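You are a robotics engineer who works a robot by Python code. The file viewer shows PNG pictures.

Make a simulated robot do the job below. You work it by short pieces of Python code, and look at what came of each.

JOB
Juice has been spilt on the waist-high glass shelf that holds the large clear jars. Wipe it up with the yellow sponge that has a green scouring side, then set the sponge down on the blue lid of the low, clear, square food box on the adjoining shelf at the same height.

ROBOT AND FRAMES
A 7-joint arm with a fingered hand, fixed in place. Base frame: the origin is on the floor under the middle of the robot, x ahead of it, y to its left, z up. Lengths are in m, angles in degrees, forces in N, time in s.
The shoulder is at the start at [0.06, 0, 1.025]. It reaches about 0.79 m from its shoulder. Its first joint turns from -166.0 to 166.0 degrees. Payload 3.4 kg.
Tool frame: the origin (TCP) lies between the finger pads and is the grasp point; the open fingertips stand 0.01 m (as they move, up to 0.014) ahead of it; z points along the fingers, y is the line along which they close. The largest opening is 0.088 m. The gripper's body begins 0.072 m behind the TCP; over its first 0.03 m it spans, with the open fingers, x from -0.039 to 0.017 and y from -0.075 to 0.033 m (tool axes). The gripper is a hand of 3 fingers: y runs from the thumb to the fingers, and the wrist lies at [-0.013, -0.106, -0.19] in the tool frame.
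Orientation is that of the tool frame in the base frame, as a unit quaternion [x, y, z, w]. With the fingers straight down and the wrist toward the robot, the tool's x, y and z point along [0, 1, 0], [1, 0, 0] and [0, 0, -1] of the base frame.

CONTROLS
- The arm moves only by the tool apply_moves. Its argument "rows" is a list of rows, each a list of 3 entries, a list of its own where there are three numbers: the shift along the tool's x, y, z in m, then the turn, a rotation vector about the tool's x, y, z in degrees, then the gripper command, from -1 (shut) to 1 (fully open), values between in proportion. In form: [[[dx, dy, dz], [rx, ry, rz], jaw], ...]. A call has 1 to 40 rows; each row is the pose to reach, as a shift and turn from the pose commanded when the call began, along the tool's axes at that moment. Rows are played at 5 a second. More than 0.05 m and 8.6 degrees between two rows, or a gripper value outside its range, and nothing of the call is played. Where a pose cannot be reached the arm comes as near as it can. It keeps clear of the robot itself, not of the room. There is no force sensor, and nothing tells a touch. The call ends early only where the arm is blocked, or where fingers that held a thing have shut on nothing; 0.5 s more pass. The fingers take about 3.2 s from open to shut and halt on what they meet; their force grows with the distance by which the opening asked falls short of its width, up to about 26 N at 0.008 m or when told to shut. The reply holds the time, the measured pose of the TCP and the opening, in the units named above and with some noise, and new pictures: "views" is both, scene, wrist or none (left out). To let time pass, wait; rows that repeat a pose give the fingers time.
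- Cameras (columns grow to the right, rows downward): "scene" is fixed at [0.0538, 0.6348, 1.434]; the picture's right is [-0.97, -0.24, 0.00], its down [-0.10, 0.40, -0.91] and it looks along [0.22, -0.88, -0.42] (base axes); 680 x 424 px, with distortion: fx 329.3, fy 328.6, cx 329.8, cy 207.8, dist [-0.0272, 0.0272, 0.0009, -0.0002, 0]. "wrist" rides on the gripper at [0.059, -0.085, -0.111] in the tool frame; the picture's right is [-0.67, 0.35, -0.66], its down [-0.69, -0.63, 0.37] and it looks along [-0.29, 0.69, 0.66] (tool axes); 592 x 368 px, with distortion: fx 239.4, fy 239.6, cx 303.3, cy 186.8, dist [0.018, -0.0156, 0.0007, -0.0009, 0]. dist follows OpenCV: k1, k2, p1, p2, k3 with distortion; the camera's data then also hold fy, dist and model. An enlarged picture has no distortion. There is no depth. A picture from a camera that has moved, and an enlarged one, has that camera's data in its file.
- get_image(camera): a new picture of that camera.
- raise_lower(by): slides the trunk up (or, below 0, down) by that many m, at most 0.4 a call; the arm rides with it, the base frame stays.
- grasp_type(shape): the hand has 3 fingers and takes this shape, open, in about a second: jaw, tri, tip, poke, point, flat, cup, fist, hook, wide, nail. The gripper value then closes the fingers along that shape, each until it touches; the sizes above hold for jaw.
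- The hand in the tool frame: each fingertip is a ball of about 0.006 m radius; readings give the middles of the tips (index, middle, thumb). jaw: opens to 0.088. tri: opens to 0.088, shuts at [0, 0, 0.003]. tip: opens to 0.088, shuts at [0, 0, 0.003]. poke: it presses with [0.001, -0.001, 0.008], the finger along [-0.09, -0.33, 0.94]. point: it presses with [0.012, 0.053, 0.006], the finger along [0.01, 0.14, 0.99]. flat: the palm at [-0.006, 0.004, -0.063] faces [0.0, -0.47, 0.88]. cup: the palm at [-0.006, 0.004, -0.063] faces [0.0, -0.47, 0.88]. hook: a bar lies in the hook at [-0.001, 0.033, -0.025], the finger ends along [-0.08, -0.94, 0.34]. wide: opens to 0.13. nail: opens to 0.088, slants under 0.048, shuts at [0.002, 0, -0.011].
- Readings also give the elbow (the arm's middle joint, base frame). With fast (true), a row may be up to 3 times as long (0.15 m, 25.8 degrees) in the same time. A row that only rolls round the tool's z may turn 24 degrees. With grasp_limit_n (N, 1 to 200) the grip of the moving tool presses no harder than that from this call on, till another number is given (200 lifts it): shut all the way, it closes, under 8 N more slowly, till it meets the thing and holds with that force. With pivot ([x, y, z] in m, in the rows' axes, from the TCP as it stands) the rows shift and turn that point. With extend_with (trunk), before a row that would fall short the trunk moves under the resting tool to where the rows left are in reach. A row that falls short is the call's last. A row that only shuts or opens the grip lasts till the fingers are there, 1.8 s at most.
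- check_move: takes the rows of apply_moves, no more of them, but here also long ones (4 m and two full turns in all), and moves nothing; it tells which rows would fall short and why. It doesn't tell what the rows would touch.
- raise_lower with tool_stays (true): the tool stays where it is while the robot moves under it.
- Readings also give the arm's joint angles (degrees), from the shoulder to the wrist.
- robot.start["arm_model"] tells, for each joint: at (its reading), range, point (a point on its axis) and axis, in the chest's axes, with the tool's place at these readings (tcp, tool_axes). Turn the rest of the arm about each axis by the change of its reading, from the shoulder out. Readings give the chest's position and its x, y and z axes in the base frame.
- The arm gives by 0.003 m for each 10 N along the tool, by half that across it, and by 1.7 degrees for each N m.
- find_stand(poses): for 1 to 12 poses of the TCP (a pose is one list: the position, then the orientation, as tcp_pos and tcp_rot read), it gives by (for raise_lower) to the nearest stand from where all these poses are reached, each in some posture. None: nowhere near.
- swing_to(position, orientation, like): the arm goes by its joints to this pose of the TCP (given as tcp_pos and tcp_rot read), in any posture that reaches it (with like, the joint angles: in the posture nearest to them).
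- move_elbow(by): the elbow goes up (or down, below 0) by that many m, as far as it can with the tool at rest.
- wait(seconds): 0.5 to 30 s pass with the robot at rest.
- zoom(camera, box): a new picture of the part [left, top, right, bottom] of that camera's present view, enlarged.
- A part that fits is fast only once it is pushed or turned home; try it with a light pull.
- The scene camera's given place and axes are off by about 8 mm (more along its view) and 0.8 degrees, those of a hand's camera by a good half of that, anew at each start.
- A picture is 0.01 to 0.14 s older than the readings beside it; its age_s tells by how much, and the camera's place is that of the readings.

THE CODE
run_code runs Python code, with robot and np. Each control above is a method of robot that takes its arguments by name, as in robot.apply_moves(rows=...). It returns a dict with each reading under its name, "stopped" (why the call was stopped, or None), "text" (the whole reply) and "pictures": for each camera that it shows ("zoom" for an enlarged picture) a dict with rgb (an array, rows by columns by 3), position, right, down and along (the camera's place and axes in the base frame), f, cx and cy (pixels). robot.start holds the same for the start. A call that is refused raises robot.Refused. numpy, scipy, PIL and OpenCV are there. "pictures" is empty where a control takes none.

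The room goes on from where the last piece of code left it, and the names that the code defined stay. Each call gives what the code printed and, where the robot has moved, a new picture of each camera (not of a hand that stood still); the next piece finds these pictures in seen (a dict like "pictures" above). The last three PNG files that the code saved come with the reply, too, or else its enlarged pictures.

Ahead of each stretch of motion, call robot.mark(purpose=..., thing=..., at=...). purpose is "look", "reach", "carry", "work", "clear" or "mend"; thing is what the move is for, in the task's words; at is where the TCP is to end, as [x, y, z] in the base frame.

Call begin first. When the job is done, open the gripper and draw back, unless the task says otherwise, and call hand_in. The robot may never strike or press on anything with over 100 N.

Request:
begin()

```text
The code runs in /workdir/runs/start0.
time: 0.0
tcp_pos: [0.3952, -0.073, 1.0677]
tcp_rot: [0.707, 0.707, 0.0, 0.001]
width: 0.0878
shape: jaw
fingertips: [[0.0052, 0.0483, 0.0018], [-0.0088, 0.05, 0.0032], [-0.0005, -0.0499, 0.0015]]
joint angles: [10.5, -22.1, -7.8, 122.3, 11.7, 44.9, -24.4]
elbow: [-0.0044, 0.0087, 1.2804]
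trunk travel left (down, up): [-0.498, 0.092]
chest position: [0.0002, 0.0006, 1.0245]
chest axes: [[1.0, 0.0002, 0.0007], [-0.0002, 1.0, -0.0004], [-0.0007, 0.0004, 1.0]]
at 0 s; pictures: scene, wrist
```

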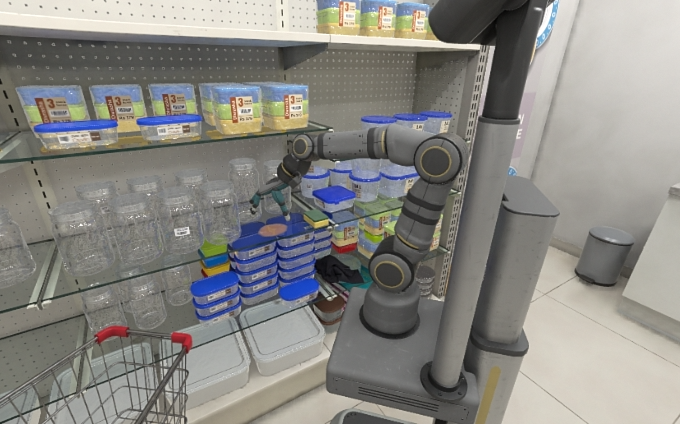

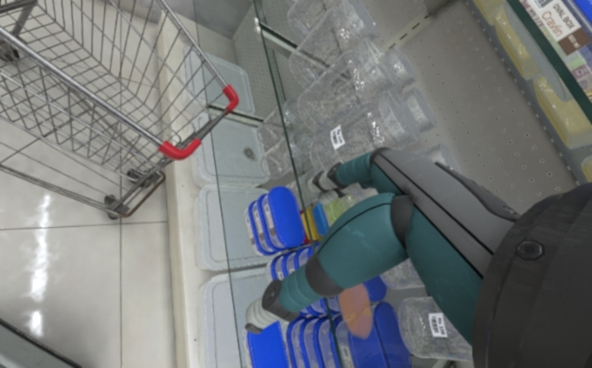

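```python
from PIL import Image
s=robot.start
print({k:v for k,v in s.items() if k not in('pictures','text')})
for c,p in s['pictures'].items(): print(c,{k:v for k,v in p.items() if k!='rgb'})
def save(p,n): Image.fromarray(p['rgb']).save(n)
z=robot.zoom(camera='scene',box=[190,140,400,280]); 
print(z['text']); 
z1=z['pictures']['zoom']; print({k:v for k,v in z1.items() if k!='rgb'},z1['rgb'].shape); save(z1,'z1.png')
z2=robot.zoom(camera='scene',box=[255,170,375,250])['pictures']['zoom']; save(z2,'z2.png')
z3=robot.zoom(camera='scene',box=[150,200,270,290])['pictures']['zoom']; save(z3,'z3.png')
```

```text
{'stopped': None, 'time': 0.0, 'tcp_pos': [0.3952, -0.073, 1.0677], 'tcp_rot': [0.707, 0.707, 0.0, 0.001], 'width': 0.0878, 'shape': 'jaw', 'fingertips': [[0.0052, 0.0483, 0.0018], [-0.0088, 0.05, 0.0032], [-0.0005, -0.0499, 0.0015]], 'joint angles': [10.5, -22.1, -7.8, 122.3, 11.7, 44.9, -24.4], 'elbow': [-0.0044, 0.0087, 1.2804], 'trunk travel left (down, up)': [-0.498, 0.092], 'chest position': [0.0002, 0.0006, 1.0245], 'chest axes': [[1.0, 0.0002, 0.0007], [-0.0002, 1.0, -0.0004], [-0.0007, 0.0004, 1.0]], 'arm_model': {'at': [10.53, -22.12, -7.82, 122.3, 11.68, 44.86, -24.43], 'range': [[-164.0, 164.0], [-84.0, 118.0], [-147.0, 147.0], [2.0, 147.0], [-164.0, 164.0], [-115.0, 115.0], [-172.0, 172.0]], 'point': [[0.0606, -0.0004, -0.1532], [0.0607, -0.0004, 0.0003], [0.0319, 0.0049, 0.0727], [-0.0054, 0.007, 0.2544], [0.0933, -0.0255, 0.2701], [0.2917, -0.0871, 0.2319], [0.3338, -0.087, 0.176]], 'axis': [[-0.0007, 0.0004, -1.0], [0.1828, 0.9831, 0.0003], [-0.3695, 0.0684, 0.9267], [0.305, 0.951, 0.0514], [0.9394, -0.2916, -0.1804], [0.3304, 0.9104, 0.2492], [0.6013, 0.0005, -0.799]], 'slides': [False, False, False, False, False, False, False], 'tcp': [0.3975, -0.0743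, 0.0421], 'tool_axes': [[-0.0001, 1.0, 0.0005], [1.0, 0.0001, -0.0007], [-0.0007, 0.0005, -1.0]]}}
scene {'position': array([0.0538, 0.6348, 1.434 ]), 'right': array([-0.9702, -0.2424,  0.    ]), 'down': array([-0.1008,  0.4033, -0.9095]), 'along': array([ 0.2205, -0.8824, -0.4157]), 'f': 329.3, 'cx': 329.8, 'cy': 207.8, 'fy': 328.6, 'dist': array([-0.0272,  0.0272,  0.0009, -0.0002,  0.    ]), 'model': 'radial', 'age_s': 0.022}
wrist {'position': array([ 0.3121, -0.014 ,  1.1772]), 'right': array([ 0.3471, -0.6699,  0.6563]), 'down': array([-0.629 , -0.6854, -0.367 ]), 'along': array([ 0.6956, -0.2854, -0.6592]), 'f': 239.4, 'cx': 303.3, 'cy': 186.8, 'fy': 239.6, 'dist': array([ 0.018 , -0.0156,  0.0007, -0.0009,  0.    ]), 'model': 'radial', 'age_s': 0.024}
3.00 times; it has an f, cx and cy of its own
{'position': array([0.0538, 0.6348, 1.434 ]), 'right': array([-0.9702, -0.2424,  0.    ]), 'down': array([-0.1008,  0.4033, -0.9095]), 'along': array([ 0.2205, -0.8824, -0.4157]), 'f': 989.4, 'cx': 445.2, 'cy': 205.3, 'age_s': 0.022} (423, 680, 3)
at 0 s; pictures: z1.png, z2.png, z3.png
```

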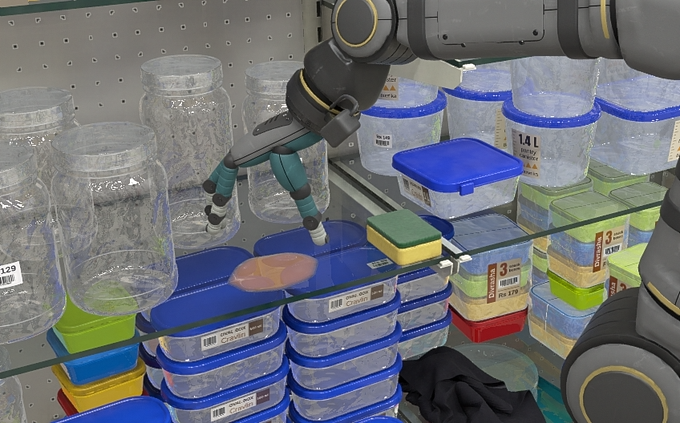

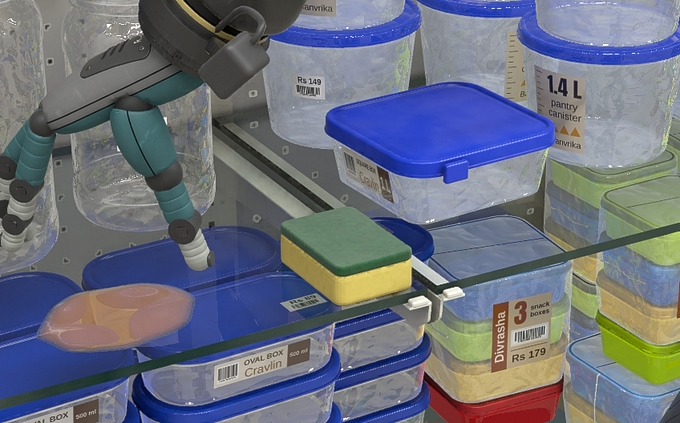

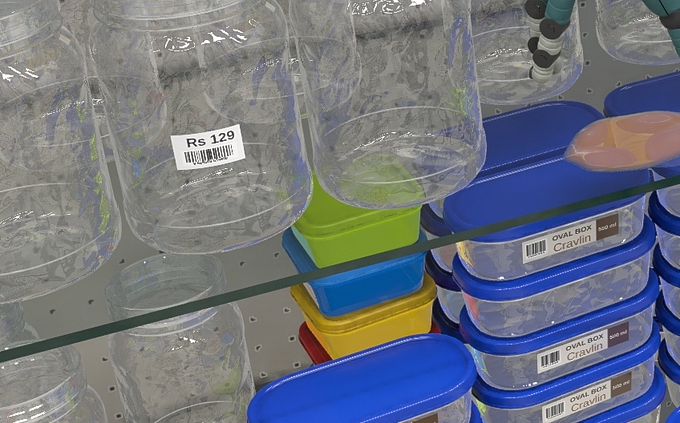

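```python
import cv2
from scipy.spatial.transform import Rotation as R
def ray(p,u,v):
    if 'dist' in p:
        K=np.array([[p['f'],0,p['cx']],[0,p.get('fy',p['f']),p['cy']],[0,0,1]])
        x,y=cv2.undistortPoints(np.array([[[u,v]]],float),K,np.array(p['dist'],float))[0,0]
    else: x,y=(u-p['cx'])/p['f'],(v-p['cy'])/p['f']
    d=np.array(p['along'])+x*np.array(p['right'])+y*np.array(p['down'])
    return np.array(p['position']),d/np.linalg.norm(d)
def tri(*rs):
    A=np.zeros((3,3));b=np.zeros(3)
    for o,d in rs:
        M=np.eye(3)-np.outer(d,d);A+=M;b+=M@o
    x=np.linalg.solve(A,b)
    return x.round(4),[round(float(np.linalg.norm(np.cross(x-o,d))),4) for o,d in rs]
def onz(p,u,v,z):
    o,d=ray(p,u,v);return (o+d*(z-o[2])/d[2]).round(4)
def proj(p,X):
    d=np.array(X)-p['position'];c=np.array([d@p['right'],d@p['down'],d@p['along']])
    if 'dist' in p:
        K=np.array([[p['f'],0,p['cx']],[0,p.get('fy',p['f']),p['cy']],[0,0,1]])
        return cv2.projectPoints(c[None],np.zeros(3),np.zeros(3),K,np.array(p['dist'],float))[0][0,0]
    return np.array([p['cx']+p['f']*c[0]/c[2],p['cy']+p['f']*c[1]/c[2]])
S0=s['pictures']['scene'];W0=s['pictures']['wrist']
print(tri(ray(z2,117,317),ray(W0,356,308)))
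w1=robot.zoom(camera='wrist',box=[270,230,492,368])['pictures']['zoom']; save(w1,'w1.png')
w2=robot.zoom(camera='wrist',box=[220,70,450,230])['pictures']['zoom']; save(w2,'w2.png')
for t in s['fingertips']:
    X=np.array(s['tcp_pos'])+R.from_quat(s['tcp_rot']).apply(t); print(X,proj(z2,X),proj(z1,X),proj(W0,X))
```

```text
(array([ 0.5438, -0.409 ,  0.8217]), [0.0005, 0.0005])
[ 0.4435025  -0.0678025   1.06596097] [ -1.61485843 224.52754792] [205.85182613 219.2268272 ] [314.79202663 180.2135648 ]
[ 0.44520447 -0.08180447  1.06458317] [  8.25607434 215.07120635] [211.47952054 213.8355028 ] [326.07459387 192.05362096]
[ 0.34530217 -0.07350217  1.06613013] [189.22646672 240.35467142] [314.65579473 228.25031226] [257.53805266 315.81982677]
at 0 s; pictures: w1.png, w2.png
```

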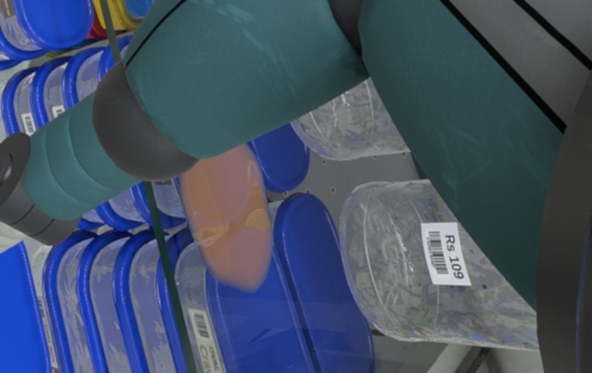

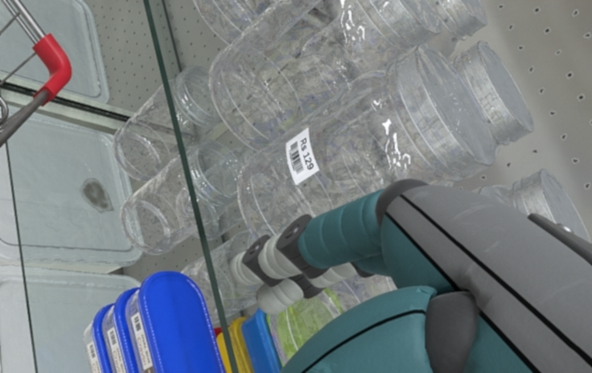

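```python
def plane(p,a,b):
    o,d1=ray(p,*a);_,d2=ray(p,*b);n=np.cross(d1,d2);n/=np.linalg.norm(n);return n,n@o
def line(P1,P2):
    d=np.cross(P1[0],P2[0]);d/=np.linalg.norm(d)
    x=np.linalg.solve(np.array([P1[0],P2[0],d]),[P1[1],P2[1],d@np.array([.5,-.3,.8])]);return x,d
print(line(plane(z1,(0,374),(660,204)),plane(w2,(147,0),(236,372))))
print('label', tri(ray(z3,208,148),ray(w2,302,157)))
for z in (0.80,0.82,0.84):
    print(z,'edge',onz(z1,0,374,z),onz(z1,440,262,z),onz(z1,660,204,z),'w',onz(w2,147,0,z),onz(w2,236,372,z),onz(w1,190,372,z))
    print(' sponge bottom',[onz(z2,u,v,z) for u,v in [(281,262),(341,307),(411,287)]])
    print(' sponge top',[onz(z2,u,v,z+.035) for u,v in [(280,224),(341,268),(412,249),(350,207)]])
    print(' box bottom',[onz(z2,u,v,z) for u,v in [(341,183),(420,224),(535,194)]])
    print(' box lid',[onz(z2,u,v,z+.07) for u,v in [(322,112),(415,166),(562,128),(460,80)]])
```

```text
(array([ 0.50938679, -0.31075992,  0.83287052]), array([0.66897813, 0.74148329, 0.05167982]))
label (array([ 0.7202, -0.1258,  0.945 ]), [0.0032, 0.0032])
0.8 edge [ 0.7646 -0.1478  0.8   ] [ 0.3517 -0.528   0.8   ] [ 0.0691 -0.7962  0.8   ] w [0.9455 0.0772 0.8   ] [ 0.6276 -0.2399  0.8   ] [ 0.436  -0.4271  0.8   ]
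 sponge bottom [array([ 0.4692, -0.5661,  0.8   ]), array([ 0.3998, -0.5033,  0.8   ]), array([ 0.3555, -0.549 ,  0.8   ])]
 sponge top [array([ 0.4684, -0.5647,  0.835 ]), array([ 0.3985, -0.5012,  0.835 ]), array([ 0.3539, -0.5463,  0.835 ]), array([ 0.4227, -0.6098,  0.835 ])]
 box bottom [array([ 0.4663, -0.73  ,  0.8   ]), array([ 0.3767, -0.6638,  0.8   ]), array([ 0.2929, -0.7487,  0.8   ])]
 box lid [array([ 0.4802, -0.7227,  0.87  ]), array([ 0.3717, -0.6268,  0.87  ]), array([ 0.2691, -0.7371,  0.87  ]), array([ 0.3801, -0.83  ,  0.87  ])]
0.82 edge [ 0.7421 -0.1231  0.82  ] [ 0.3423 -0.4913  0.82  ] [ 0.0686 -0.751   0.82  ] w [0.9119 0.0724 0.82  ] [ 0.6109 -0.228   0.82  ] [ 0.4294 -0.4052  0.82  ]
 sponge bottom [array([ 0.4561, -0.5282,  0.82  ]), array([ 0.3889, -0.4674,  0.82  ]), array([ 0.346 , -0.5116,  0.82  ])]
 sponge top [array([ 0.4545, -0.5247,  0.855 ]), array([ 0.387 , -0.4632,  0.855 ]), array([ 0.3439, -0.5068,  0.855 ]), array([ 0.4104, -0.5683,  0.855 ])]
 box bottom [array([ 0.4533, -0.687 ,  0.82  ]), array([ 0.3665, -0.6228,  0.82  ]), array([ 0.2853, -0.705 ,  0.82  ])]
 box lid [array([ 0.4651, -0.6746,  0.89  ]), array([ 0.3605, -0.582 ,  0.89  ]), array([ 0.2615, -0.6884,  0.89  ]), array([ 0.3686, -0.778 ,  0.89  ])]
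0.84 edge [ 0.7197 -0.0984  0.84  ] [ 0.3329 -0.4546  0.84  ] [ 0.0681 -0.7059  0.84  ] w [0.8783 0.0675 0.84  ] [ 0.5942 -0.216   0.84  ] [ 0.4228 -0.3833  0.84  ]
 sponge bottom [array([ 0.443 , -0.4903,  0.84  ]), array([ 0.378 , -0.4315,  0.84  ]), array([ 0.3364, -0.4743,  0.84  ])]
 sponge top [array([ 0.4407, -0.4846,  0.875 ]), array([ 0.3755, -0.4253,  0.875 ]), array([ 0.3339, -0.4674,  0.875 ]), array([ 0.398 , -0.5267,  0.875 ])]
 box bottom [array([ 0.4403, -0.6439,  0.84  ]), array([ 0.3563, -0.5818,  0.84  ]), array([ 0.2778, -0.6614,  0.84  ])]
 box lid [array([ 0.45  , -0.6264,  0.91  ]), array([ 0.3492, -0.5373,  0.91  ]), array([ 0.2539, -0.6398,  0.91  ]), array([ 0.357 , -0.7261,  0.91  ])]
at 0 s; pictures: none, as the robot has not moved
```

```python
z4=robot.zoom(camera='scene',box=[270,90,480,230])['pictures']['zoom']; save(z4,'z4.png')
z5=robot.zoom(camera='scene',box=[0,70,340,260])['pictures']['zoom']; save(z5,'z5.png')
w3=robot.zoom(camera='wrist',box=[370,0,592,200])['pictures']['zoom']; save(w3,'w3.png')
```

```text
at 0 s; pictures: z4.png, z5.png, w3.png
```

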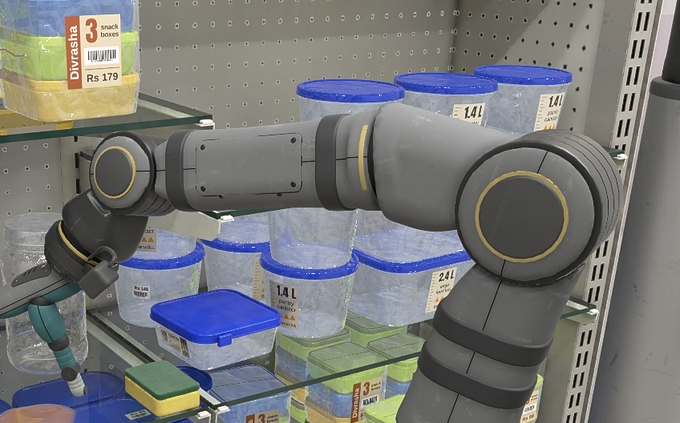

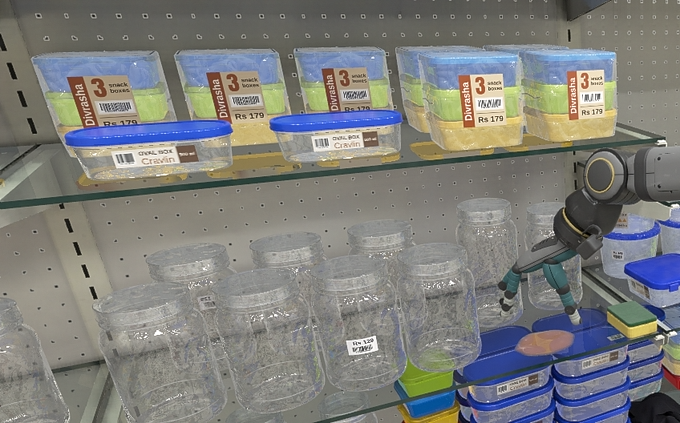

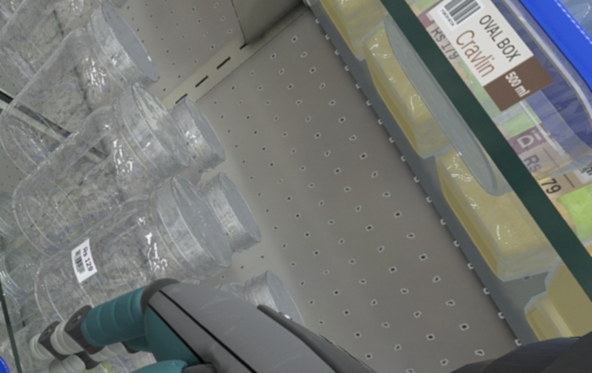

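```python
print(line(plane(z5,(0,205),(660,142)),plane(w3,(393,0),(590,280))))
print('label',tri(ray(z5,370,139),ray(w3,517,80)), tri(ray(z5,321,143),ray(w3,461,10)))
a=np.radians(43.5);U=np.array([np.cos(a),np.sin(a),0]);N=np.array([np.sin(a),-np.cos(a),0]);Z=np.array([0,0,1.])
def sh(X): return np.array([np.dot(X,U),np.dot(X,N),X[2]]).round(4)
def ba(u,n,z): return u*U+n*N+z*Z
for z in (1.2,1.22,1.24,1.26):
    print(z,sh(onz(z5,0,205,z)),sh(onz(z5,660,142,z)),sh(onz(w3,393,0,z)),sh(onz(w3,590,280,z)))
z=0.828
print('edge',sh(onz(z1,0,374,z)),sh(onz(z1,440,262,z)),sh(onz(z1,660,204,z)))
print(' sponge bottom',[sh(onz(z2,u,v,z)) for u,v in [(281,262),(341,307),(411,287)]])
print(' sponge top',[sh(onz(z2,u,v,z+.033)) for u,v in [(280,224),(341,268),(412,249),(350,207)]])
print(' box bottom',[sh(onz(z2,u,v,z)) for u,v in [(341,183),(420,224),(535,194)]])
print(' box lid',[sh(onz(z2,u,v,z+.06)) for u,v in [(322,112),(415,166),(562,128),(460,80)]])
print(' spill',[sh(onz(z2,u,v,z)) for u,v in [(38,335),(60,300),(130,283),(194,298),(180,328),(100,351)]])
print(' spill w',[sh(onz(w1,u,v,z)) for u,v in [(182,180),(210,270),(250,292),(273,250),(250,147)]])
print(' jar front',[sh(onz(z1,u,v,z)) for u,v in [(176,285),(120,315),(66,295)]])
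print(' jar back',[sh(onz(z1,u,v,z)) for u,v in [(240,228),(200,250),(290,223),(328,205)]])
print(' canister',[sh(onz(z1,u,v,z)) for u,v in [(520,175),(555,187),(588,175),(400,176),(362,165)]])
```

```text
(array([ 0.46455113, -0.263618  ,  1.22429481]), array([-0.75229078, -0.65880051, -0.00636202]))
label (array([ 0.6666, -0.163 ,  1.2553]), [0.0, 0.0]) (array([ 0.7145, -0.1247,  1.2554]), [0.0006, 0.0006])
1.2 [0.798  0.6662 1.2   ] [-0.1056  0.6038  1.2   ] [0.314  0.3636 1.2   ] [0.2321 0.3635 1.2   ]
1.22 [0.7705 0.5731 1.22  ] [-0.0559  0.516   1.22  ] [0.3994 0.4852 1.22  ] [0.2457 0.485  1.22  ]
1.24 [0.743  0.4799 1.24  ] [-0.0063  0.4282  1.24  ] [0.4848 0.6069 1.24  ] [0.2591 0.6066 1.24  ]
1.26 [0.7154 0.3868 1.26  ] [0.0434 0.3404 1.26  ] [0.5702 0.7284 1.26  ] [0.2726 0.728  1.26  ]
edge [0.4539 0.5868 0.828 ] [-0.0825  0.5788  0.828 ] [-0.4549  0.5788  0.828 ]
 sponge bottom [array([-0.0262,  0.6825,  0.828 ]), array([-0.0329,  0.5933,  0.828 ]), array([-0.0937,  0.5958,  0.828 ])]
 sponge top [array([-0.0262,  0.6819,  0.861 ]), array([-0.0328,  0.5918,  0.861 ]), array([-0.0935,  0.5937,  0.861 ]), array([-0.0876,  0.6831,  0.861 ])]
 box bottom [array([-0.136 ,  0.7942,  0.828 ]), array([-0.1545,  0.6894,  0.828 ]), array([-0.2685,  0.6931,  0.828 ])]
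 box lid [array([-0.1292,  0.814 ,  0.888 ]), array([-0.1414,  0.6743,  0.888 ]), array([-0.287 ,  0.6835,  0.888 ]), array([-0.2709,  0.8226,  0.888 ])]
 spill [array([0.176 , 0.6624, 0.828 ]), array([0.1445, 0.7063, 0.828 ]), array([0.0891, 0.7067, 0.828 ]), array([0.0563, 0.6601, 0.828 ]), array([0.0833, 0.6219, 0.828 ]), array([0.1452, 0.6184, 0.828 ])]
 spill w [array([0.1463, 0.6176, 0.828 ]), array([0.0835, 0.6246, 0.828 ]), array([0.0565, 0.6634, 0.828 ]), array([0.0728, 0.7056, 0.828 ]), array([0.1506, 0.7124, 0.828 ])]
 jar front [array([0.2354, 0.6877, 0.828 ]), array([0.3134, 0.6482, 0.828 ]), array([0.3602, 0.7293, 0.828 ])]
 jar back [array([0.1121, 0.8058, 0.828 ]), array([0.1809, 0.7672, 0.828 ]), array([0.045 , 0.7866, 0.828 ]), array([-0.0264,  0.8168,  0.828 ])]
 canister [array([-0.3358,  0.773 ,  0.828 ]), array([-0.3563,  0.7068,  0.828 ]), array([-0.4292,  0.7202,  0.828 ]), array([-0.1689,  0.8626,  0.828 ]), array([-0.1363,  0.9337,  0.828 ])]
at 0 s; pictures: none, as the robot has not moved
```

```python
z6=robot.zoom(camera='scene',box=[285,115,398,186])['pictures']['zoom']; save(z6,'z6.png')
z7=robot.zoom(camera='scene',box=[400,120,513,200])['pictures']['zoom']; save(z7,'z7.png')
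z8=robot.zoom(camera='scene',box=[230,125,370,225])['pictures']['zoom']; save(z8,'z8.png')
def onn(p,u,v,n):
    o,d=ray(p,u,v);return sh(o+d*(n-o@N)/(d@N))
def onu(p,u,v,uu):
    o,d=ray(p,u,v);return sh(o+d*(uu-o@U)/(d@U))
for q in [(225,217),(620,157),(222,409),(593,312),(203,414),(206,122)]:
    print(q,onn(z4,*q,0.58),onn(z4,*q,0.62))
```

```text
(225, 217) [-0.1215  0.58    1.0878] [-0.1453  0.62    1.074 ]
(620, 157) [-0.8311  0.58    1.0801] [-0.8832  0.62    1.066 ]
(222, 409) [-0.1196  0.58    0.8241] [-0.1434  0.62    0.7998]
(593, 312) [-0.8321  0.58    0.8218] [-0.8842  0.62    0.7974]
(203, 414) [-0.0906  0.58    0.8241] [-0.1132  0.62    0.7998]
(206, 122) [-0.0946  0.58    1.2055] [-0.1174  0.62    1.1964]
at 0 s; pictures: z6.png, z7.png, z8.png
```

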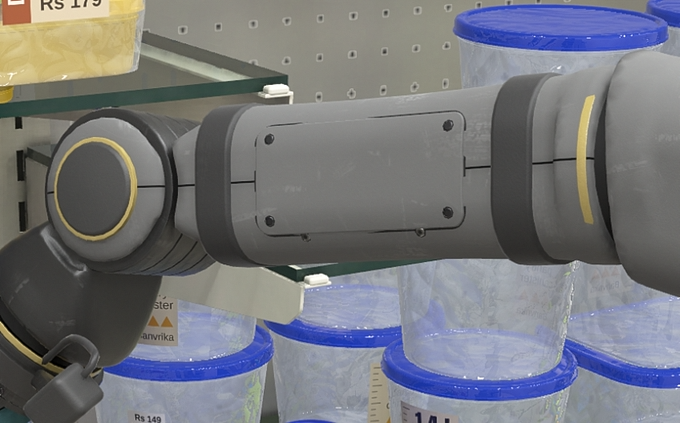

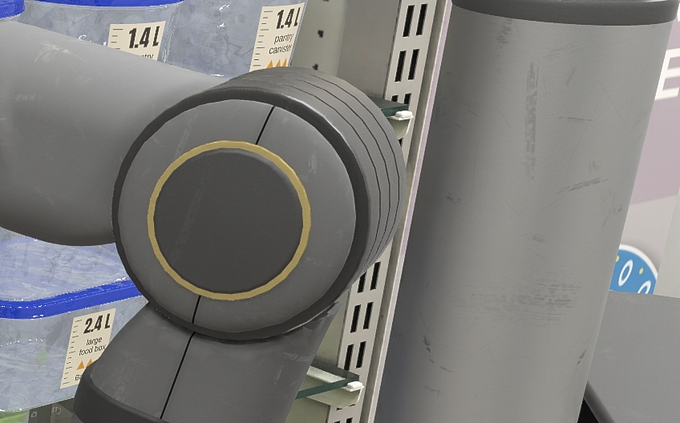

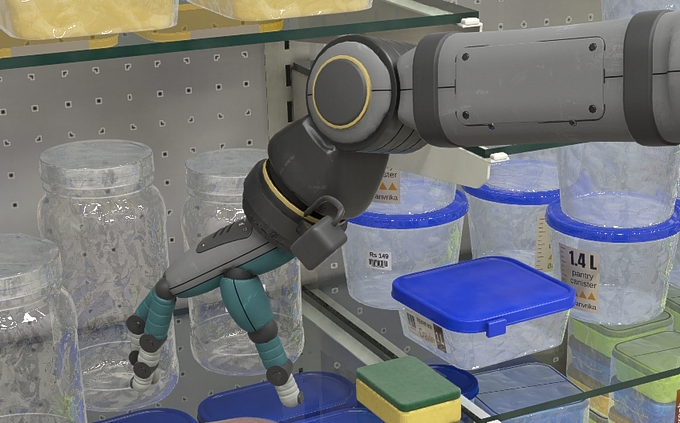

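```python
print('bracket',[onu(z6,*q,-0.115) for q in [(303,285),(302,312),(288,323),(165,296)]])
def ori(theta,yaw=0):
    # yaw>0: sponge axis turned to the left of N
    t=np.radians(theta);Rz=R.from_rotvec([0,0,np.radians(yaw)])
    y=U;zz=np.sin(t)*N-np.cos(t)*Z;x=np.cross(y,zz)
    return Rz*R.from_matrix(np.array([x,y,zz]).T)
cmd={'p':np.array(s['tcp_pos']),'R':R.from_quat([1,1,0,0]),'j':1.0}
def torows(poses):
    Ri=cmd['R'].inv()
    return [[Ri.apply(p-cmd['p']).round(5).tolist(),np.degrees((Ri*r).as_rotvec()).round(3).tolist(),float(j)] for p,r,j in poses]
def chk(poses):
    r=robot.check_move(rows=torows(poses));print(r['text'])
base=[(ba(-0.06,0.53,0.93),ori(60,4),1),(ba(-0.06,0.628,0.846),ori(60,4),1),(ba(0.19,0.67,0.846),ori(60,0),1),(ba(-0.05,0.6,0.9),ori(60,-20),1)]
for yaw in (-20,-30,-40,-50):
    print(yaw);chk(base+[(ba(-0.2,0.738,0.908),ori(60,yaw),1)])
am=s['arm_model']
def fk(q,chest=np.array([0,0,1.0245])):
    P=np.array(am['point'],float);A=np.array(am['axis'],float);t=np.array(am['tcp']);M=np.array(am['tool_axes']).T.copy()
    for i in range(7):
        r=R.from_rotvec(A[i]/np.linalg.norm(A[i])*np.radians(q[i]-am['at'][i]))
        P[i+1:]=r.apply(P[i+1:]-P[i])+P[i] if i<6 else P[i+1:]
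        if i<6:A[i+1:]=r.apply(A[i+1:])
        t=r.apply(t-P[i])+P[i];M=r.as_matrix()@M
    return P+chest,t+chest,M
for e in (2,10,20,30,40,50):
    P,t,M=fk([0,60,0,e,0,0,0]);print(e,np.linalg.norm(P[5]-P[1]))
```

```text
bracket [array([-0.115 ,  0.5813,  1.0832]), array([-0.115 ,  0.5823,  1.0656]), array([-0.115 ,  0.5997,  1.0536]), array([-0.115 ,  0.7742,  1.0246])]
-20
would fall short: row 5 (row 5: the arm is stretched; short by 0.015 m and 0.0 degrees; no clear posture reaches the last pose from here; it does with the tool turned by [-24.0, 1.0, -18.0] degrees about the base axes; with extend_with the robot looks for a place from which the rows are in reach)
fingertips at the last pose, as now bent (base frame): [[0.409, -0.654, 0.902], [0.413, -0.66, 0.914], [0.319, -0.695, 0.907]]
-30
every row is in reach
fingertips at the last pose, as now bent (base frame): [[0.412, -0.662, 0.902], [0.415, -0.669, 0.914], [0.316, -0.686, 0.907]]
-40
every row is in reach
fingertips at the last pose, as now bent (base frame): [[0.413, -0.67, 0.902], [0.415, -0.678, 0.914], [0.315, -0.678, 0.907]]
-50
every row is in reach
fingertips at the last pose, as now bent (base frame): [[0.413, -0.679, 0.902], [0.413, -0.687, 0.914], [0.315, -0.669, 0.907]]
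2 0.5720985280506701
10 0.5748057063378448
20 0.5742809851838621
30 0.5694186611895169
40 0.5602565971700628
50 0.5468662204900495
at 0 s; pictures: scene, wrist
```

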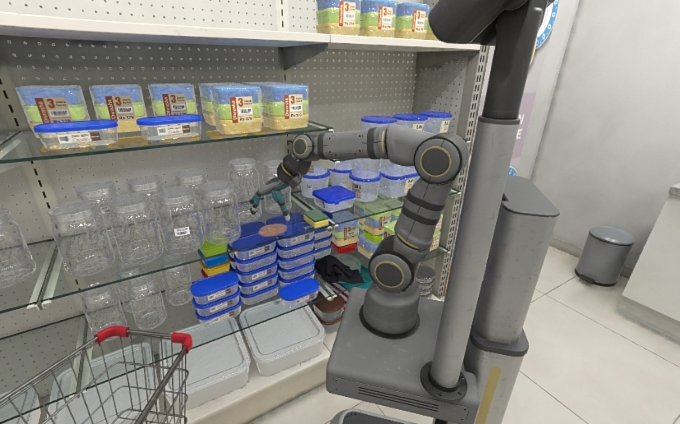

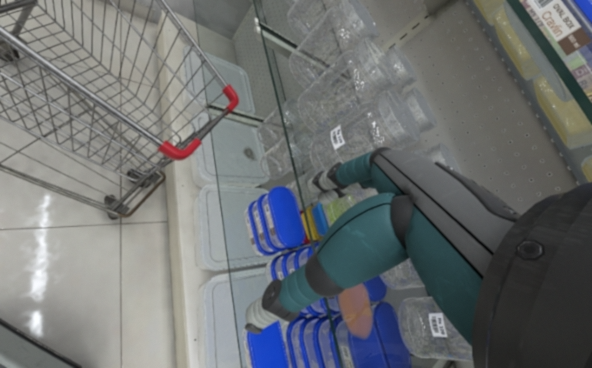

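```python
from scipy.spatial.transform import Slerp
def ease(n):
    t=np.arange(1,n+1)/n;return 0.5-0.5*np.cos(np.pi*t)
def seg(p1,R1,n,j=None,frm=None,e=True):
    p0,R0,j0=frm if frm else (cmd['p'],cmd['R'],cmd['j'])
    j=j0 if j is None else j
    sl=Slerp([0,1],R.concatenate([R0,R1]))
    ts=ease(n) if e else np.arange(1,n+1)/n
    return [(p0+(p1-p0)*t,sl(min(t,1)),j0+(j-j0)*t) for t in ts]
def go(poses,**k):
    r=robot.apply_moves(rows=torows(poses),**k)
    cmd['p'],cmd['R'],cmd['j']=poses[-1]
    print('stopped',r['stopped'],'t',r['time'],'tcp',sh(r['tcp_pos']),'cmd',sh(cmd['p']),'roterr',np.degrees((cmd['R'].inv()*R.from_quat(r['tcp_rot'])).as_rotvec()).round(2),'w',r['width'],'q',r['joint angles'],'elbow',sh(r['elbow']),'chest',r['chest position'])
    if r['stopped']: print(r['text'])
    return r
robot.mark(purpose='reach',thing='yellow sponge with green scouring side',at=ba(-0.06,0.63,0.846).tolist())
r=go(seg(ba(-0.066,0.535,0.92),ori(60,3.5),16))
```

```text
stopped None t 4.2 tcp [-0.0677  0.5355  0.9192] cmd [-0.066  0.535  0.92 ] roterr [ 0.01 -0.1  -0.07] w 0.0877 q [-46.6, -67.1, -105.8, 102.9, 6.4, 32.8, -160.5] elbow [-0.1989  0.0885  1.1162] chest [-0.0013, -0.0013, 1.0248]
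at 4 s; pictures: scene, wrist
```

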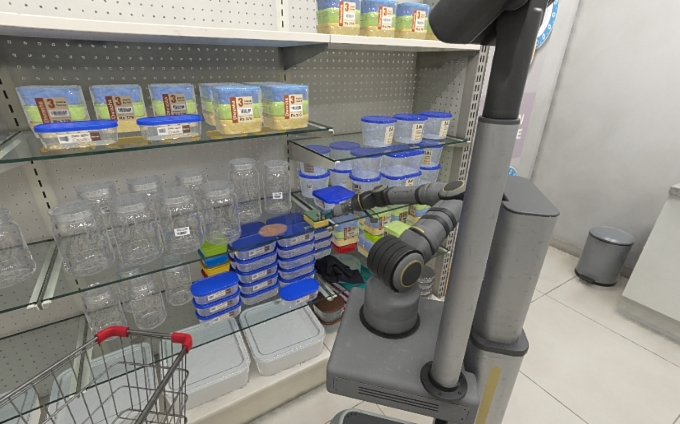

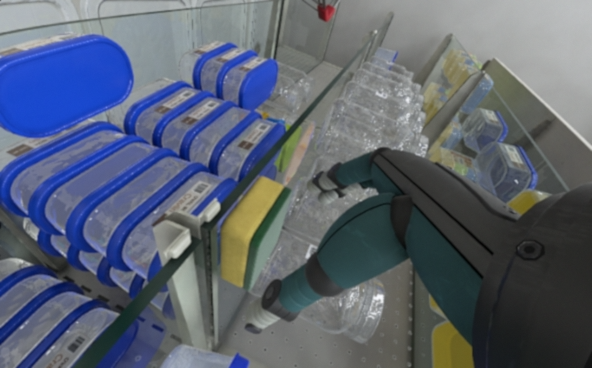

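```python
W1=seen['wrist'];print(sh(W1['position']))
w4=robot.zoom(camera='wrist',box=[150,160,360,300])['pictures']['zoom']; save(w4,'w4.png')
w5=robot.zoom(camera='wrist',box=[220,90,400,210])['pictures']['zoom']; save(w5,'w5.png')
z9=robot.zoom(camera='scene',box=[290,170,410,250])['pictures']['zoom']; save(z9,'z9.png')
def tips(r): return [np.array(r['tcp_pos'])+R.from_quat(r['tcp_rot']).apply(t) for t in r['fingertips']]
for X in tips(r): print(proj(z9,X),proj(w4,X))
```

```text
[-0.158   0.4174  0.9243]
[177.28520853 238.22693378] [450.66986916  47.80759098]
[168.74767371 219.51266819] [481.09614105  79.71235074]
[292.52175955 197.83183413] [295.64948417 407.70743458]
at 4 s; pictures: w4.png, w5.png, z9.png
```

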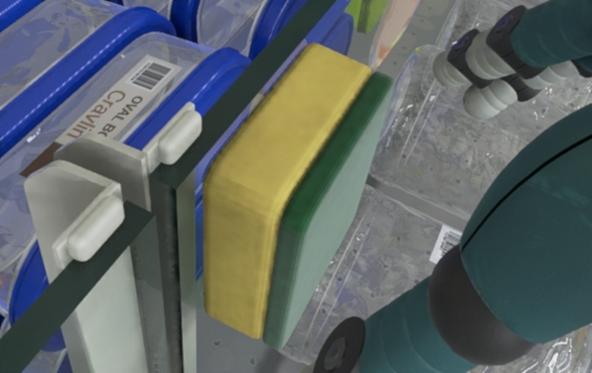

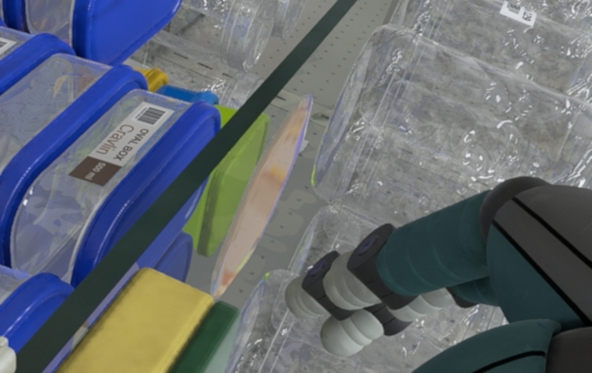

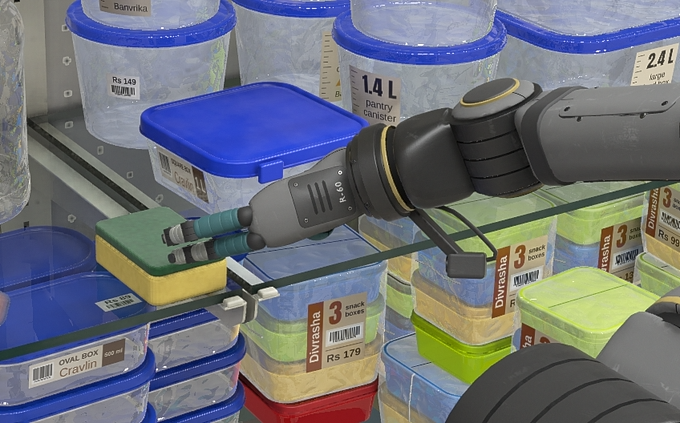

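```python
r1=r
w6=robot.zoom(camera='wrist',box=[215,285,314,346])['pictures']['zoom']; save(w6,'w6.png')
w7=robot.zoom(camera='wrist',box=[280,155,379,216])['pictures']['zoom']; save(w7,'w7.png')
z10=robot.zoom(camera='scene',box=[300,198,352,230])['pictures']['zoom']; save(z10,'z10.png')
for X in tips(r): print(proj(z10,X),proj(w6,X),proj(w7,X))
print(w6['f'],z10['f'])
```

```text
[251.09573365 225.08020118] [ 587.38964845 -635.4280466 ] [198.97754981 141.05037915]
[229.89456602 178.6072684 ] [ 655.71464534 -563.78296898] [266.94648953 212.32209791]
[537.26141109 124.7674883 ] [239.27709098 172.76021196] [-147.32091359  945.02698407]
1439.2 4309.5
at 4 s; pictures: w6.png, w7.png, z10.png
```

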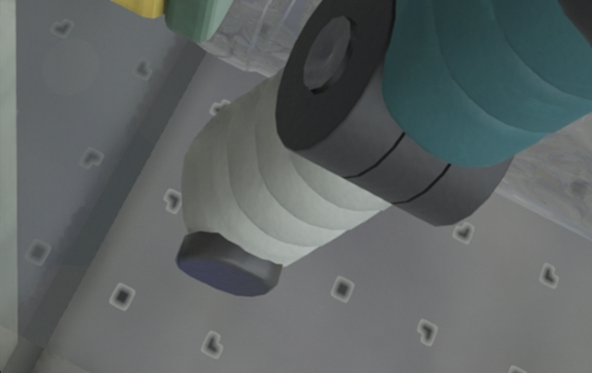

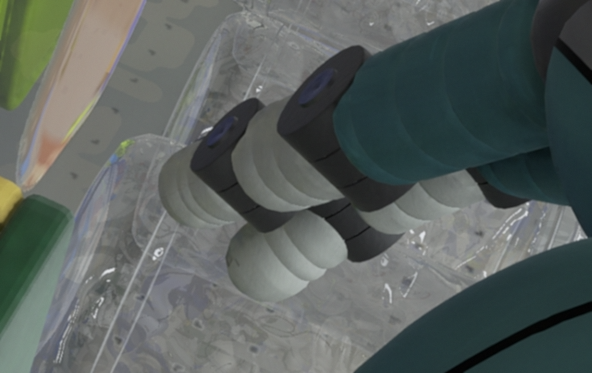

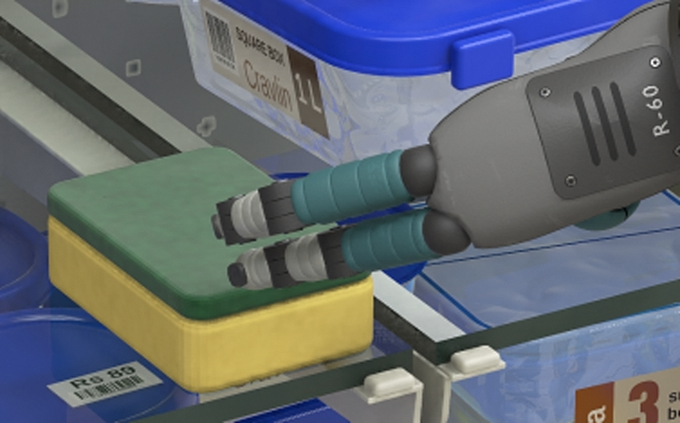

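```python
from scipy.optimize import least_squares
def cam(p,e):
    B=np.array([p['right'],p['down'],p['along']]).T
    B2=B@R.from_rotvec(e[3:6]).as_matrix()
    q=dict(p);q['position']=np.array(p['position'])+B@e[:3];q['right'],q['down'],q['along']=B2.T;return q
def isS(p): return np.linalg.norm(np.array(p['position'])-S0['position'])<1e-3
known=[(w7,(200,186),tips(r1)[0],6),(w7,(268,261),tips(r1)[1],6),(w6,(250,200),tips(r1)[2],20),
       (z10,(250,270),tips(r1)[0],5),(z10,(231,223),tips(r1)[1],5),(z2,(197,259),tips(s)[2],4),(z1,(212,228),tips(s)[0],3)]
pairs=[[(z10,(390,383),3),(w4,(180,136),3)],[(z10,(476,360),3),(w4,(96,229),3)],
       [(z10,(412,351),3),(w4,(176,189),2)],[(z10,(437,343),3),(w4,(153,212),2)],
       [(z3,(208,148),2),(w2,(302,157),1.5)],[(z5,(370,139),1),(w3,(517,80),3)],[(z5,(321,143),1),(w3,(461,10),3)]]
# sponge edges: (pic, pts, a(-1 right..1 left or None), b(-1 front..1 back or None), level)
edges=[(z10,[(52,216),(180,318)],1,None,'y'),(z10,[(215,321),(368,281)],None,-1,'y'),(z10,[(52,284),(182,388)],1,None,'b'),(z10,[(210,392),(365,351)],None,-1,'b'),
       (z10,[(60,184),(205,148)],None,1,'t'),(z10,[(232,151),(272,179)],-1,None,'t'),
       (w4,[(371,74),(283,212)],None,-1,'y'),(w4,[(277,235),(263,335)],-1,None,'y'),(w4,[(303,49),(213,159)],None,-1,'b'),(w4,[(204,190),(205,305)],-1,None,'b'),
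       (w4,[(392,85),(369,175)],1,None,'t'),(w4,[(364,188),(285,341)],None,1,'t')]
sedge=[(z10,[(175,415),(412,351),(437,343),(670,282)],2.5),(z3,[(0,352),(670,179)],2),(w4,[(176,189),(345,8),(153,212),(20,368)],2),(w2,[(150,0),(239,372)],2),(w1,[(152,185),(194,372)],2)]
def C(p,x): return cam(p,x[:6] if isS(p) else x[6:12])
def ldist(p,A,B,q):
    a=proj(p,A);b=proj(p,B);d=(b-a)/np.linalg.norm(b-a);return d[0]*(q[1]-a[1])-d[1]*(q[0]-a[0])
def res(x):
    o=list(x[:3]/[.006,.006,.01])+list(x[3:6]/np.radians(.6))+list(x[6:9]/[.004,.004,.006])+list(x[9:12]/np.radians(.35))
    for p,q,X,sg in known:o+=list((proj(C(p,x),X)-q)/sg)
    cu,cn,z0,yw,W,L,H,Hy,en,ea=x[12:22]
    Rz=R.from_rotvec([0,0,yw]);A=Rz.apply(U);B=Rz.apply(N);c=ba(cu,cn,z0)
    for p,qs,a_,b_,lv in edges:
        h={'b':0.0005,'y':Hy,'t':H-0.0005}[lv];k=0 if lv=='y' else 0.0005
        m=c+h*Z+(A*a_*(W/2-k) if a_ else B*b_*(L/2-k));d=(B if a_ else A)*0.03
        for q in qs:o.append(ldist(C(p,x),m-d,m+d,q)/2.5)
    d=R.from_rotvec([0,0,ea]).apply(U);m=ba(0,en,z0)
    for p,qs,sg in sedge:
        for q in qs:o.append(ldist(C(p,x),m,m+0.2*d,q)/sg)
    for i,ob in enumerate(pairs):
        X=x[22+3*i:25+3*i]
        for p,q,sg in ob:o+=list((proj(C(p,x),X)-q)/sg)
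    return np.array(o)
x0=np.r_[np.zeros(12),-0.06,0.638,0.828,0.06,0.061,0.09,0.033,0.024,0.58,0,np.concatenate([tri(*[ray(p,*q) for p,q,_ in ob])[0] for ob in pairs])]
f=least_squares(res,x0,x_scale=0.01);x=f.x;sd=np.sqrt(np.diag(np.linalg.inv(f.jac.T@f.jac)))
np.set_printoptions(suppress=True,precision=4,linewidth=160)
print(f.cost,len(f.fun));print(x[:3],np.degrees(x[3:6]),x[6:9],np.degrees(x[9:12]));print(x[12:22]);print(sd[12:22]);print([sh(X) for X in x[22:].reshape(-1,3)]);print(f.fun.round(1))
```

```text
28.127751850056494 92
[-0.006  -0.0019 -0.0085] [ 0.5317  0.2428 -0.4101] [ 0.0007 -0.0036 -0.008 ] [ 0.7189 -0.4063 -0.0291]
[-0.0393  0.5976  0.8671  0.0433  0.0642  0.0939  0.03    0.0235  0.5458  0.0169]
[0.0009 0.0014 0.001  0.0104 0.0016 0.0027 0.0012 0.0005 0.0017 0.0058]
[array([-0.0712,  0.5449,  0.8594]), array([-0.1012,  0.5463,  0.8592]), array([-0.0816,  0.5505,  0.8655]), array([-0.09  ,  0.55  ,  0.8654]), array([0.438 , 0.5714, 0.9595]), array([0.3774, 0.5773, 1.2643]), array([0.4385, 0.5795, 1.2644])]
[-1.  -0.3 -0.9  0.9  0.4 -0.7  0.2 -0.9 -1.3  2.1 -1.2 -0.1  0.2  0.5 -0.2 -0.7  0.4 -0.6  0.9  0.   0.5  0.2 -0.3 -0.2 -0.5  0.3  0.5 -0.3  0.1 -0.2 -0.
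  0.1  0.7  0.1 -0.   0.3 -0.1 -0.  -0.5  0.6  0.4 -0.1 -0.7 -0.6 -0.  -0.1  0.3 -1.4 -1.8  0.3 -1.2 -0.3  0.3  0.4  0.2 -0.6 -0.1  4.9 -1.3 -0.8 -1.2 -0.
  0.8  0.   0.   0.1  0.   0.1 -0.  -0.2 -0.1 -0.1 -0.1 -0.6 -0.2 -0.3  0.   0.3  0.1  0.1 -0.4 -0.9 -0.7  0.4 -0.4  0.8  0.8  0.3 -0.1  0.2  0.2  0.1]
at 4 s; pictures: none, as the robot has not moved
```

```python
f=least_squares(res,x,x_scale=0.01,loss='soft_l1');x=f.x
print(f.cost,x[:3],np.degrees(x[3:6]),x[6:9],np.degrees(x[9:12]));print(x[12:22])
z=x[14];c=lambda p:C(p,x)
print(' box bottom',[sh(onz(c(z2),u,v,z)) for u,v in [(341,183),(420,224),(535,194)]])
for h in (.05,.06,.07):print(' box lid',h,[sh(onz(c(z2),u,v,z+h)) for u,v in [(322,112),(415,166),(562,128),(460,80)]])
print(' spill',[sh(onz(c(z2),u,v,z)) for u,v in [(38,335),(60,300),(130,283),(194,298),(180,328),(100,351)]])
print(' spill w',[sh(onz(c(w1),u,v,z)) for u,v in [(182,180),(210,270),(250,292),(273,250),(250,147)]])
print(' spill w5',[sh(onz(c(w5),u,v,z)) for u,v in [(308,95),(216,298),(250,185),(285,190)]])
print(' jar front',[sh(onz(c(z1),u,v,z+.01)) for u,v in [(177,280),(160,303),(120,315),(66,295)]])
print(' jar back',[sh(onz(c(z1),u,v,z+.01)) for u,v in [(240,228),(200,250),(290,223),(328,205)]])
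print(' jar back w',[sh(onz(c(w1),u,v,z+.01)) for u,v in [(340,230),(360,310),(300,135)]])
print(' canister',[sh(onz(c(z1),u,v,z)) for u,v in [(520,175),(555,187),(588,175),(400,176),(362,165)]])
print('bracket',[onu(c(z6),*q,-0.089) for q in [(303,285),(302,312),(288,323),(165,296)]])
for q in [(225,217),(620,157),(222,409),(593,312),(203,414),(206,122)]:print(q,onn(c(z4),*q,0.545))
def overlay(p,pts,name,lines=None):
    im=p['rgb'].copy();q=[tuple(int(round(v)) for v in proj(c(p),X)) for X in pts]
    for a_ in q:cv2.circle(im,a_,2,(255,0,0),-1)
    for i,j in lines or []:cv2.line(im,q[i],q[j],(255,0,0),1)
    Image.fromarray(im).save(name)
BL=[(0,1),(1,2),(2,3),(3,0),(4,5),(5,6),(6,7),(7,4),(0,4),(1,5),(2,6),(3,7)]
def boxpts(cu,cn,z0,yw,W,L,H):
    Rz=R.from_rotvec([0,0,yw]);return [ba(cu,cn,z0+h)+Rz.apply(a_*W/2*U+b_*L/2*N) for h in (0,H) for a_,b_ in [(-1,-1),(1,-1),(1,1),(-1,1)]]
SP=boxpts(*x[12:19]);overlay(w4,SP,'o1.png',BL);overlay(z10,SP,'o2.png',BL)
```

```text
15.608097033895586 [-0.0064 -0.0018 -0.0097] [ 0.5297  0.2744 -0.4042] [ 0.0003 -0.0047 -0.0072] [ 0.3448 -0.2699  0.1467]
[-0.0391  0.5973  0.8669  0.041   0.0636  0.0929  0.0306  0.0236  0.5454  0.016 ]
 box bottom [array([-0.1132,  0.7484,  0.8669]), array([-0.1307,  0.6469,  0.8669]), array([-0.2422,  0.6529,  0.8669])]
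 box lid 0.05 [array([-0.115 ,  0.7855,  0.9169]), array([-0.1263,  0.6479,  0.9169]), array([-0.2712,  0.6602,  0.9169]), array([-0.2561,  0.7977,  0.9169])]
 box lid 0.06 [array([-0.1035,  0.7623,  0.9269]), array([-0.1146,  0.6274,  0.9269]), array([-0.2567,  0.6394,  0.9269]), array([-0.242 ,  0.7742,  0.9269])]
 box lid 0.07 [array([-0.092 ,  0.7392,  0.9369]), array([-0.1029,  0.6068,  0.9369]), array([-0.2423,  0.6186,  0.9369]), array([-0.2278,  0.7508,  0.9369])]
 spill [array([0.1899, 0.6143, 0.8669]), array([0.1595, 0.6573, 0.8669]), array([0.106 , 0.6588, 0.8669]), array([0.0744, 0.6144, 0.8669]), array([0.1006, 0.577 , 0.8669]), array([0.1605, 0.5725, 0.8669])]
 spill w [array([0.1585, 0.5735, 0.8669]), array([0.102 , 0.5797, 0.8669]), array([0.0778, 0.6143, 0.8669]), array([0.0927, 0.6524, 0.8669]), array([0.1627, 0.6587, 0.8669])]
 spill w5 [array([0.1607, 0.5724, 0.8669]), array([0.0888, 0.6488, 0.8669]), array([0.0931, 0.5854, 0.8669]), array([0.1821, 0.6411, 0.8669])]
 jar front [array([0.2468, 0.6306, 0.8769]), array([0.2789, 0.5856, 0.8769]), array([0.3249, 0.5801, 0.8769]), array([0.3687, 0.6559, 0.8769])]
 jar back [array([0.134 , 0.7336, 0.8769]), array([0.1994, 0.6953, 0.8769]), array([0.0703, 0.7168, 0.8769]), array([0.0021, 0.7471, 0.8769])]
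 jar back w [array([0.084 , 0.7325, 0.8769]), array([0.0296, 0.7262, 0.8769]), array([0.1596, 0.7161, 0.8769])]
 canister [array([-0.3088,  0.7322,  0.8669]), array([-0.3287,  0.668 ,  0.8669]), array([-0.4007,  0.6825,  0.8669]), array([-0.1457,  0.8157,  0.8669]), array([-0.1142,  0.8841,  0.8669])]
bracket [array([-0.089 ,  0.541 ,  1.1123]), array([-0.089 ,  0.5417,  1.0955]), array([-0.089 ,  0.5582,  1.0841]), array([-0.089 ,  0.7251,  1.0572])]
(225, 217) [-0.0984  0.545   1.1151]
(620, 157) [-0.787   0.545   1.1155]
(222, 409) [-0.099   0.545   0.8602]
(593, 312) [-0.7896  0.545   0.8656]
(203, 414) [-0.0709  0.545   0.86  ]
(206, 122) [-0.0712  0.545   1.2287]
at 4 s; pictures: o1.png, o2.png
```

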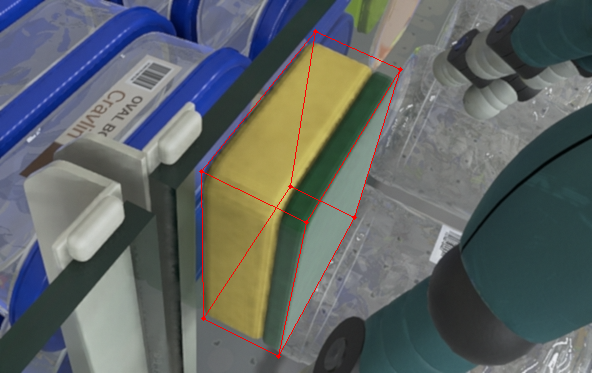

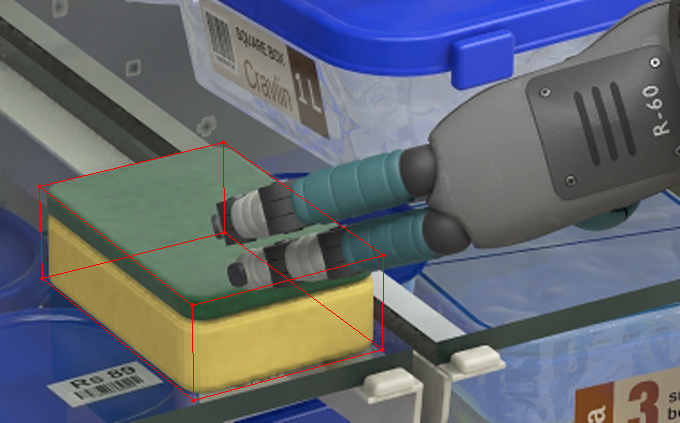

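```python
def tray(p,q,rd):
    o,d=ray(c(p),*q);Ri=R.from_quat(rd['tcp_rot']).inv();return Ri.apply(o-np.array(rd['tcp_pos'])),Ri.apply(d)
def tplane(p,q,rd,xx=0):
    o,d=tray(p,q,rd);return (o+d*(xx-o[0])/d[0]).round(4)
for nme,q,qw in [('tip',(197,259),(259,320)),('ip2',(185,227),(280,301)),('ip1',(165,175),(323,276)),('base',(133,108),(400,222))]:
    print(nme,tplane(z2,q,s),tri(tray(z2,q,s),tray(W0,qw,s)))
print('thumb inner',[tplane(z2,q,s) for q in [(185,262),(168,232),(156,198),(146,180),(122,160),(111,130)]])
print('finger inner',[tplane(z8,q,s,0.008) for q in [(153,383),(160,358),(168,335),(176,300),(200,292),(220,283)]])
print('finger outer',[tplane(z8,q,s,0.008) for q in [(131,383),(130,355),(138,335),(150,295)]])
im=Image.fromarray(z8['rgb']).crop((100,190,380,420)).resize((1120,920),Image.LANCZOS);im.save('h.png')
```

```text
tip [ 0.     -0.0505  0.0017] (array([ 0.0004, -0.0507,  0.0015]), [0.0, 0.0])
ip2 [-0.     -0.0451 -0.015 ] (array([ 0.0048, -0.0458, -0.0174]), [0.0011, 0.0011])
ip1 [ 0.     -0.0361 -0.0415] (array([ 0.0084, -0.039 , -0.0457]), [0.0007, 0.0007])
base [ 0.     -0.0217 -0.0746] (array([ 0.0141, -0.0277, -0.0811]), [0.0006, 0.0006])
thumb inner [array([ 0.    , -0.0442,  0.0041]), array([ 0.    , -0.0361, -0.0112]), array([ 0.    , -0.0308, -0.0288]), array([ 0.    , -0.0261, -0.0378]), array([ 0.    , -0.0143, -0.0469]), array([ 0.    , -0.0096, -0.0621])]
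finger inner [array([ 0.008 ,  0.036 , -0.0014]), array([ 0.008 ,  0.0297, -0.0192]), array([ 0.008 ,  0.0231, -0.0353]), array([ 0.008 ,  0.0158, -0.0591]), array([ 0.008 , -0.0002, -0.0659]), array([ 0.008 , -0.0135, -0.0731])]
finger outer [array([0.008 , 0.0511, 0.0005]), array([ 0.008 ,  0.0499, -0.0188]), array([ 0.008 ,  0.0431, -0.0331]), array([ 0.008 ,  0.0327, -0.0605])]
at 4 s; pictures: h.png
```

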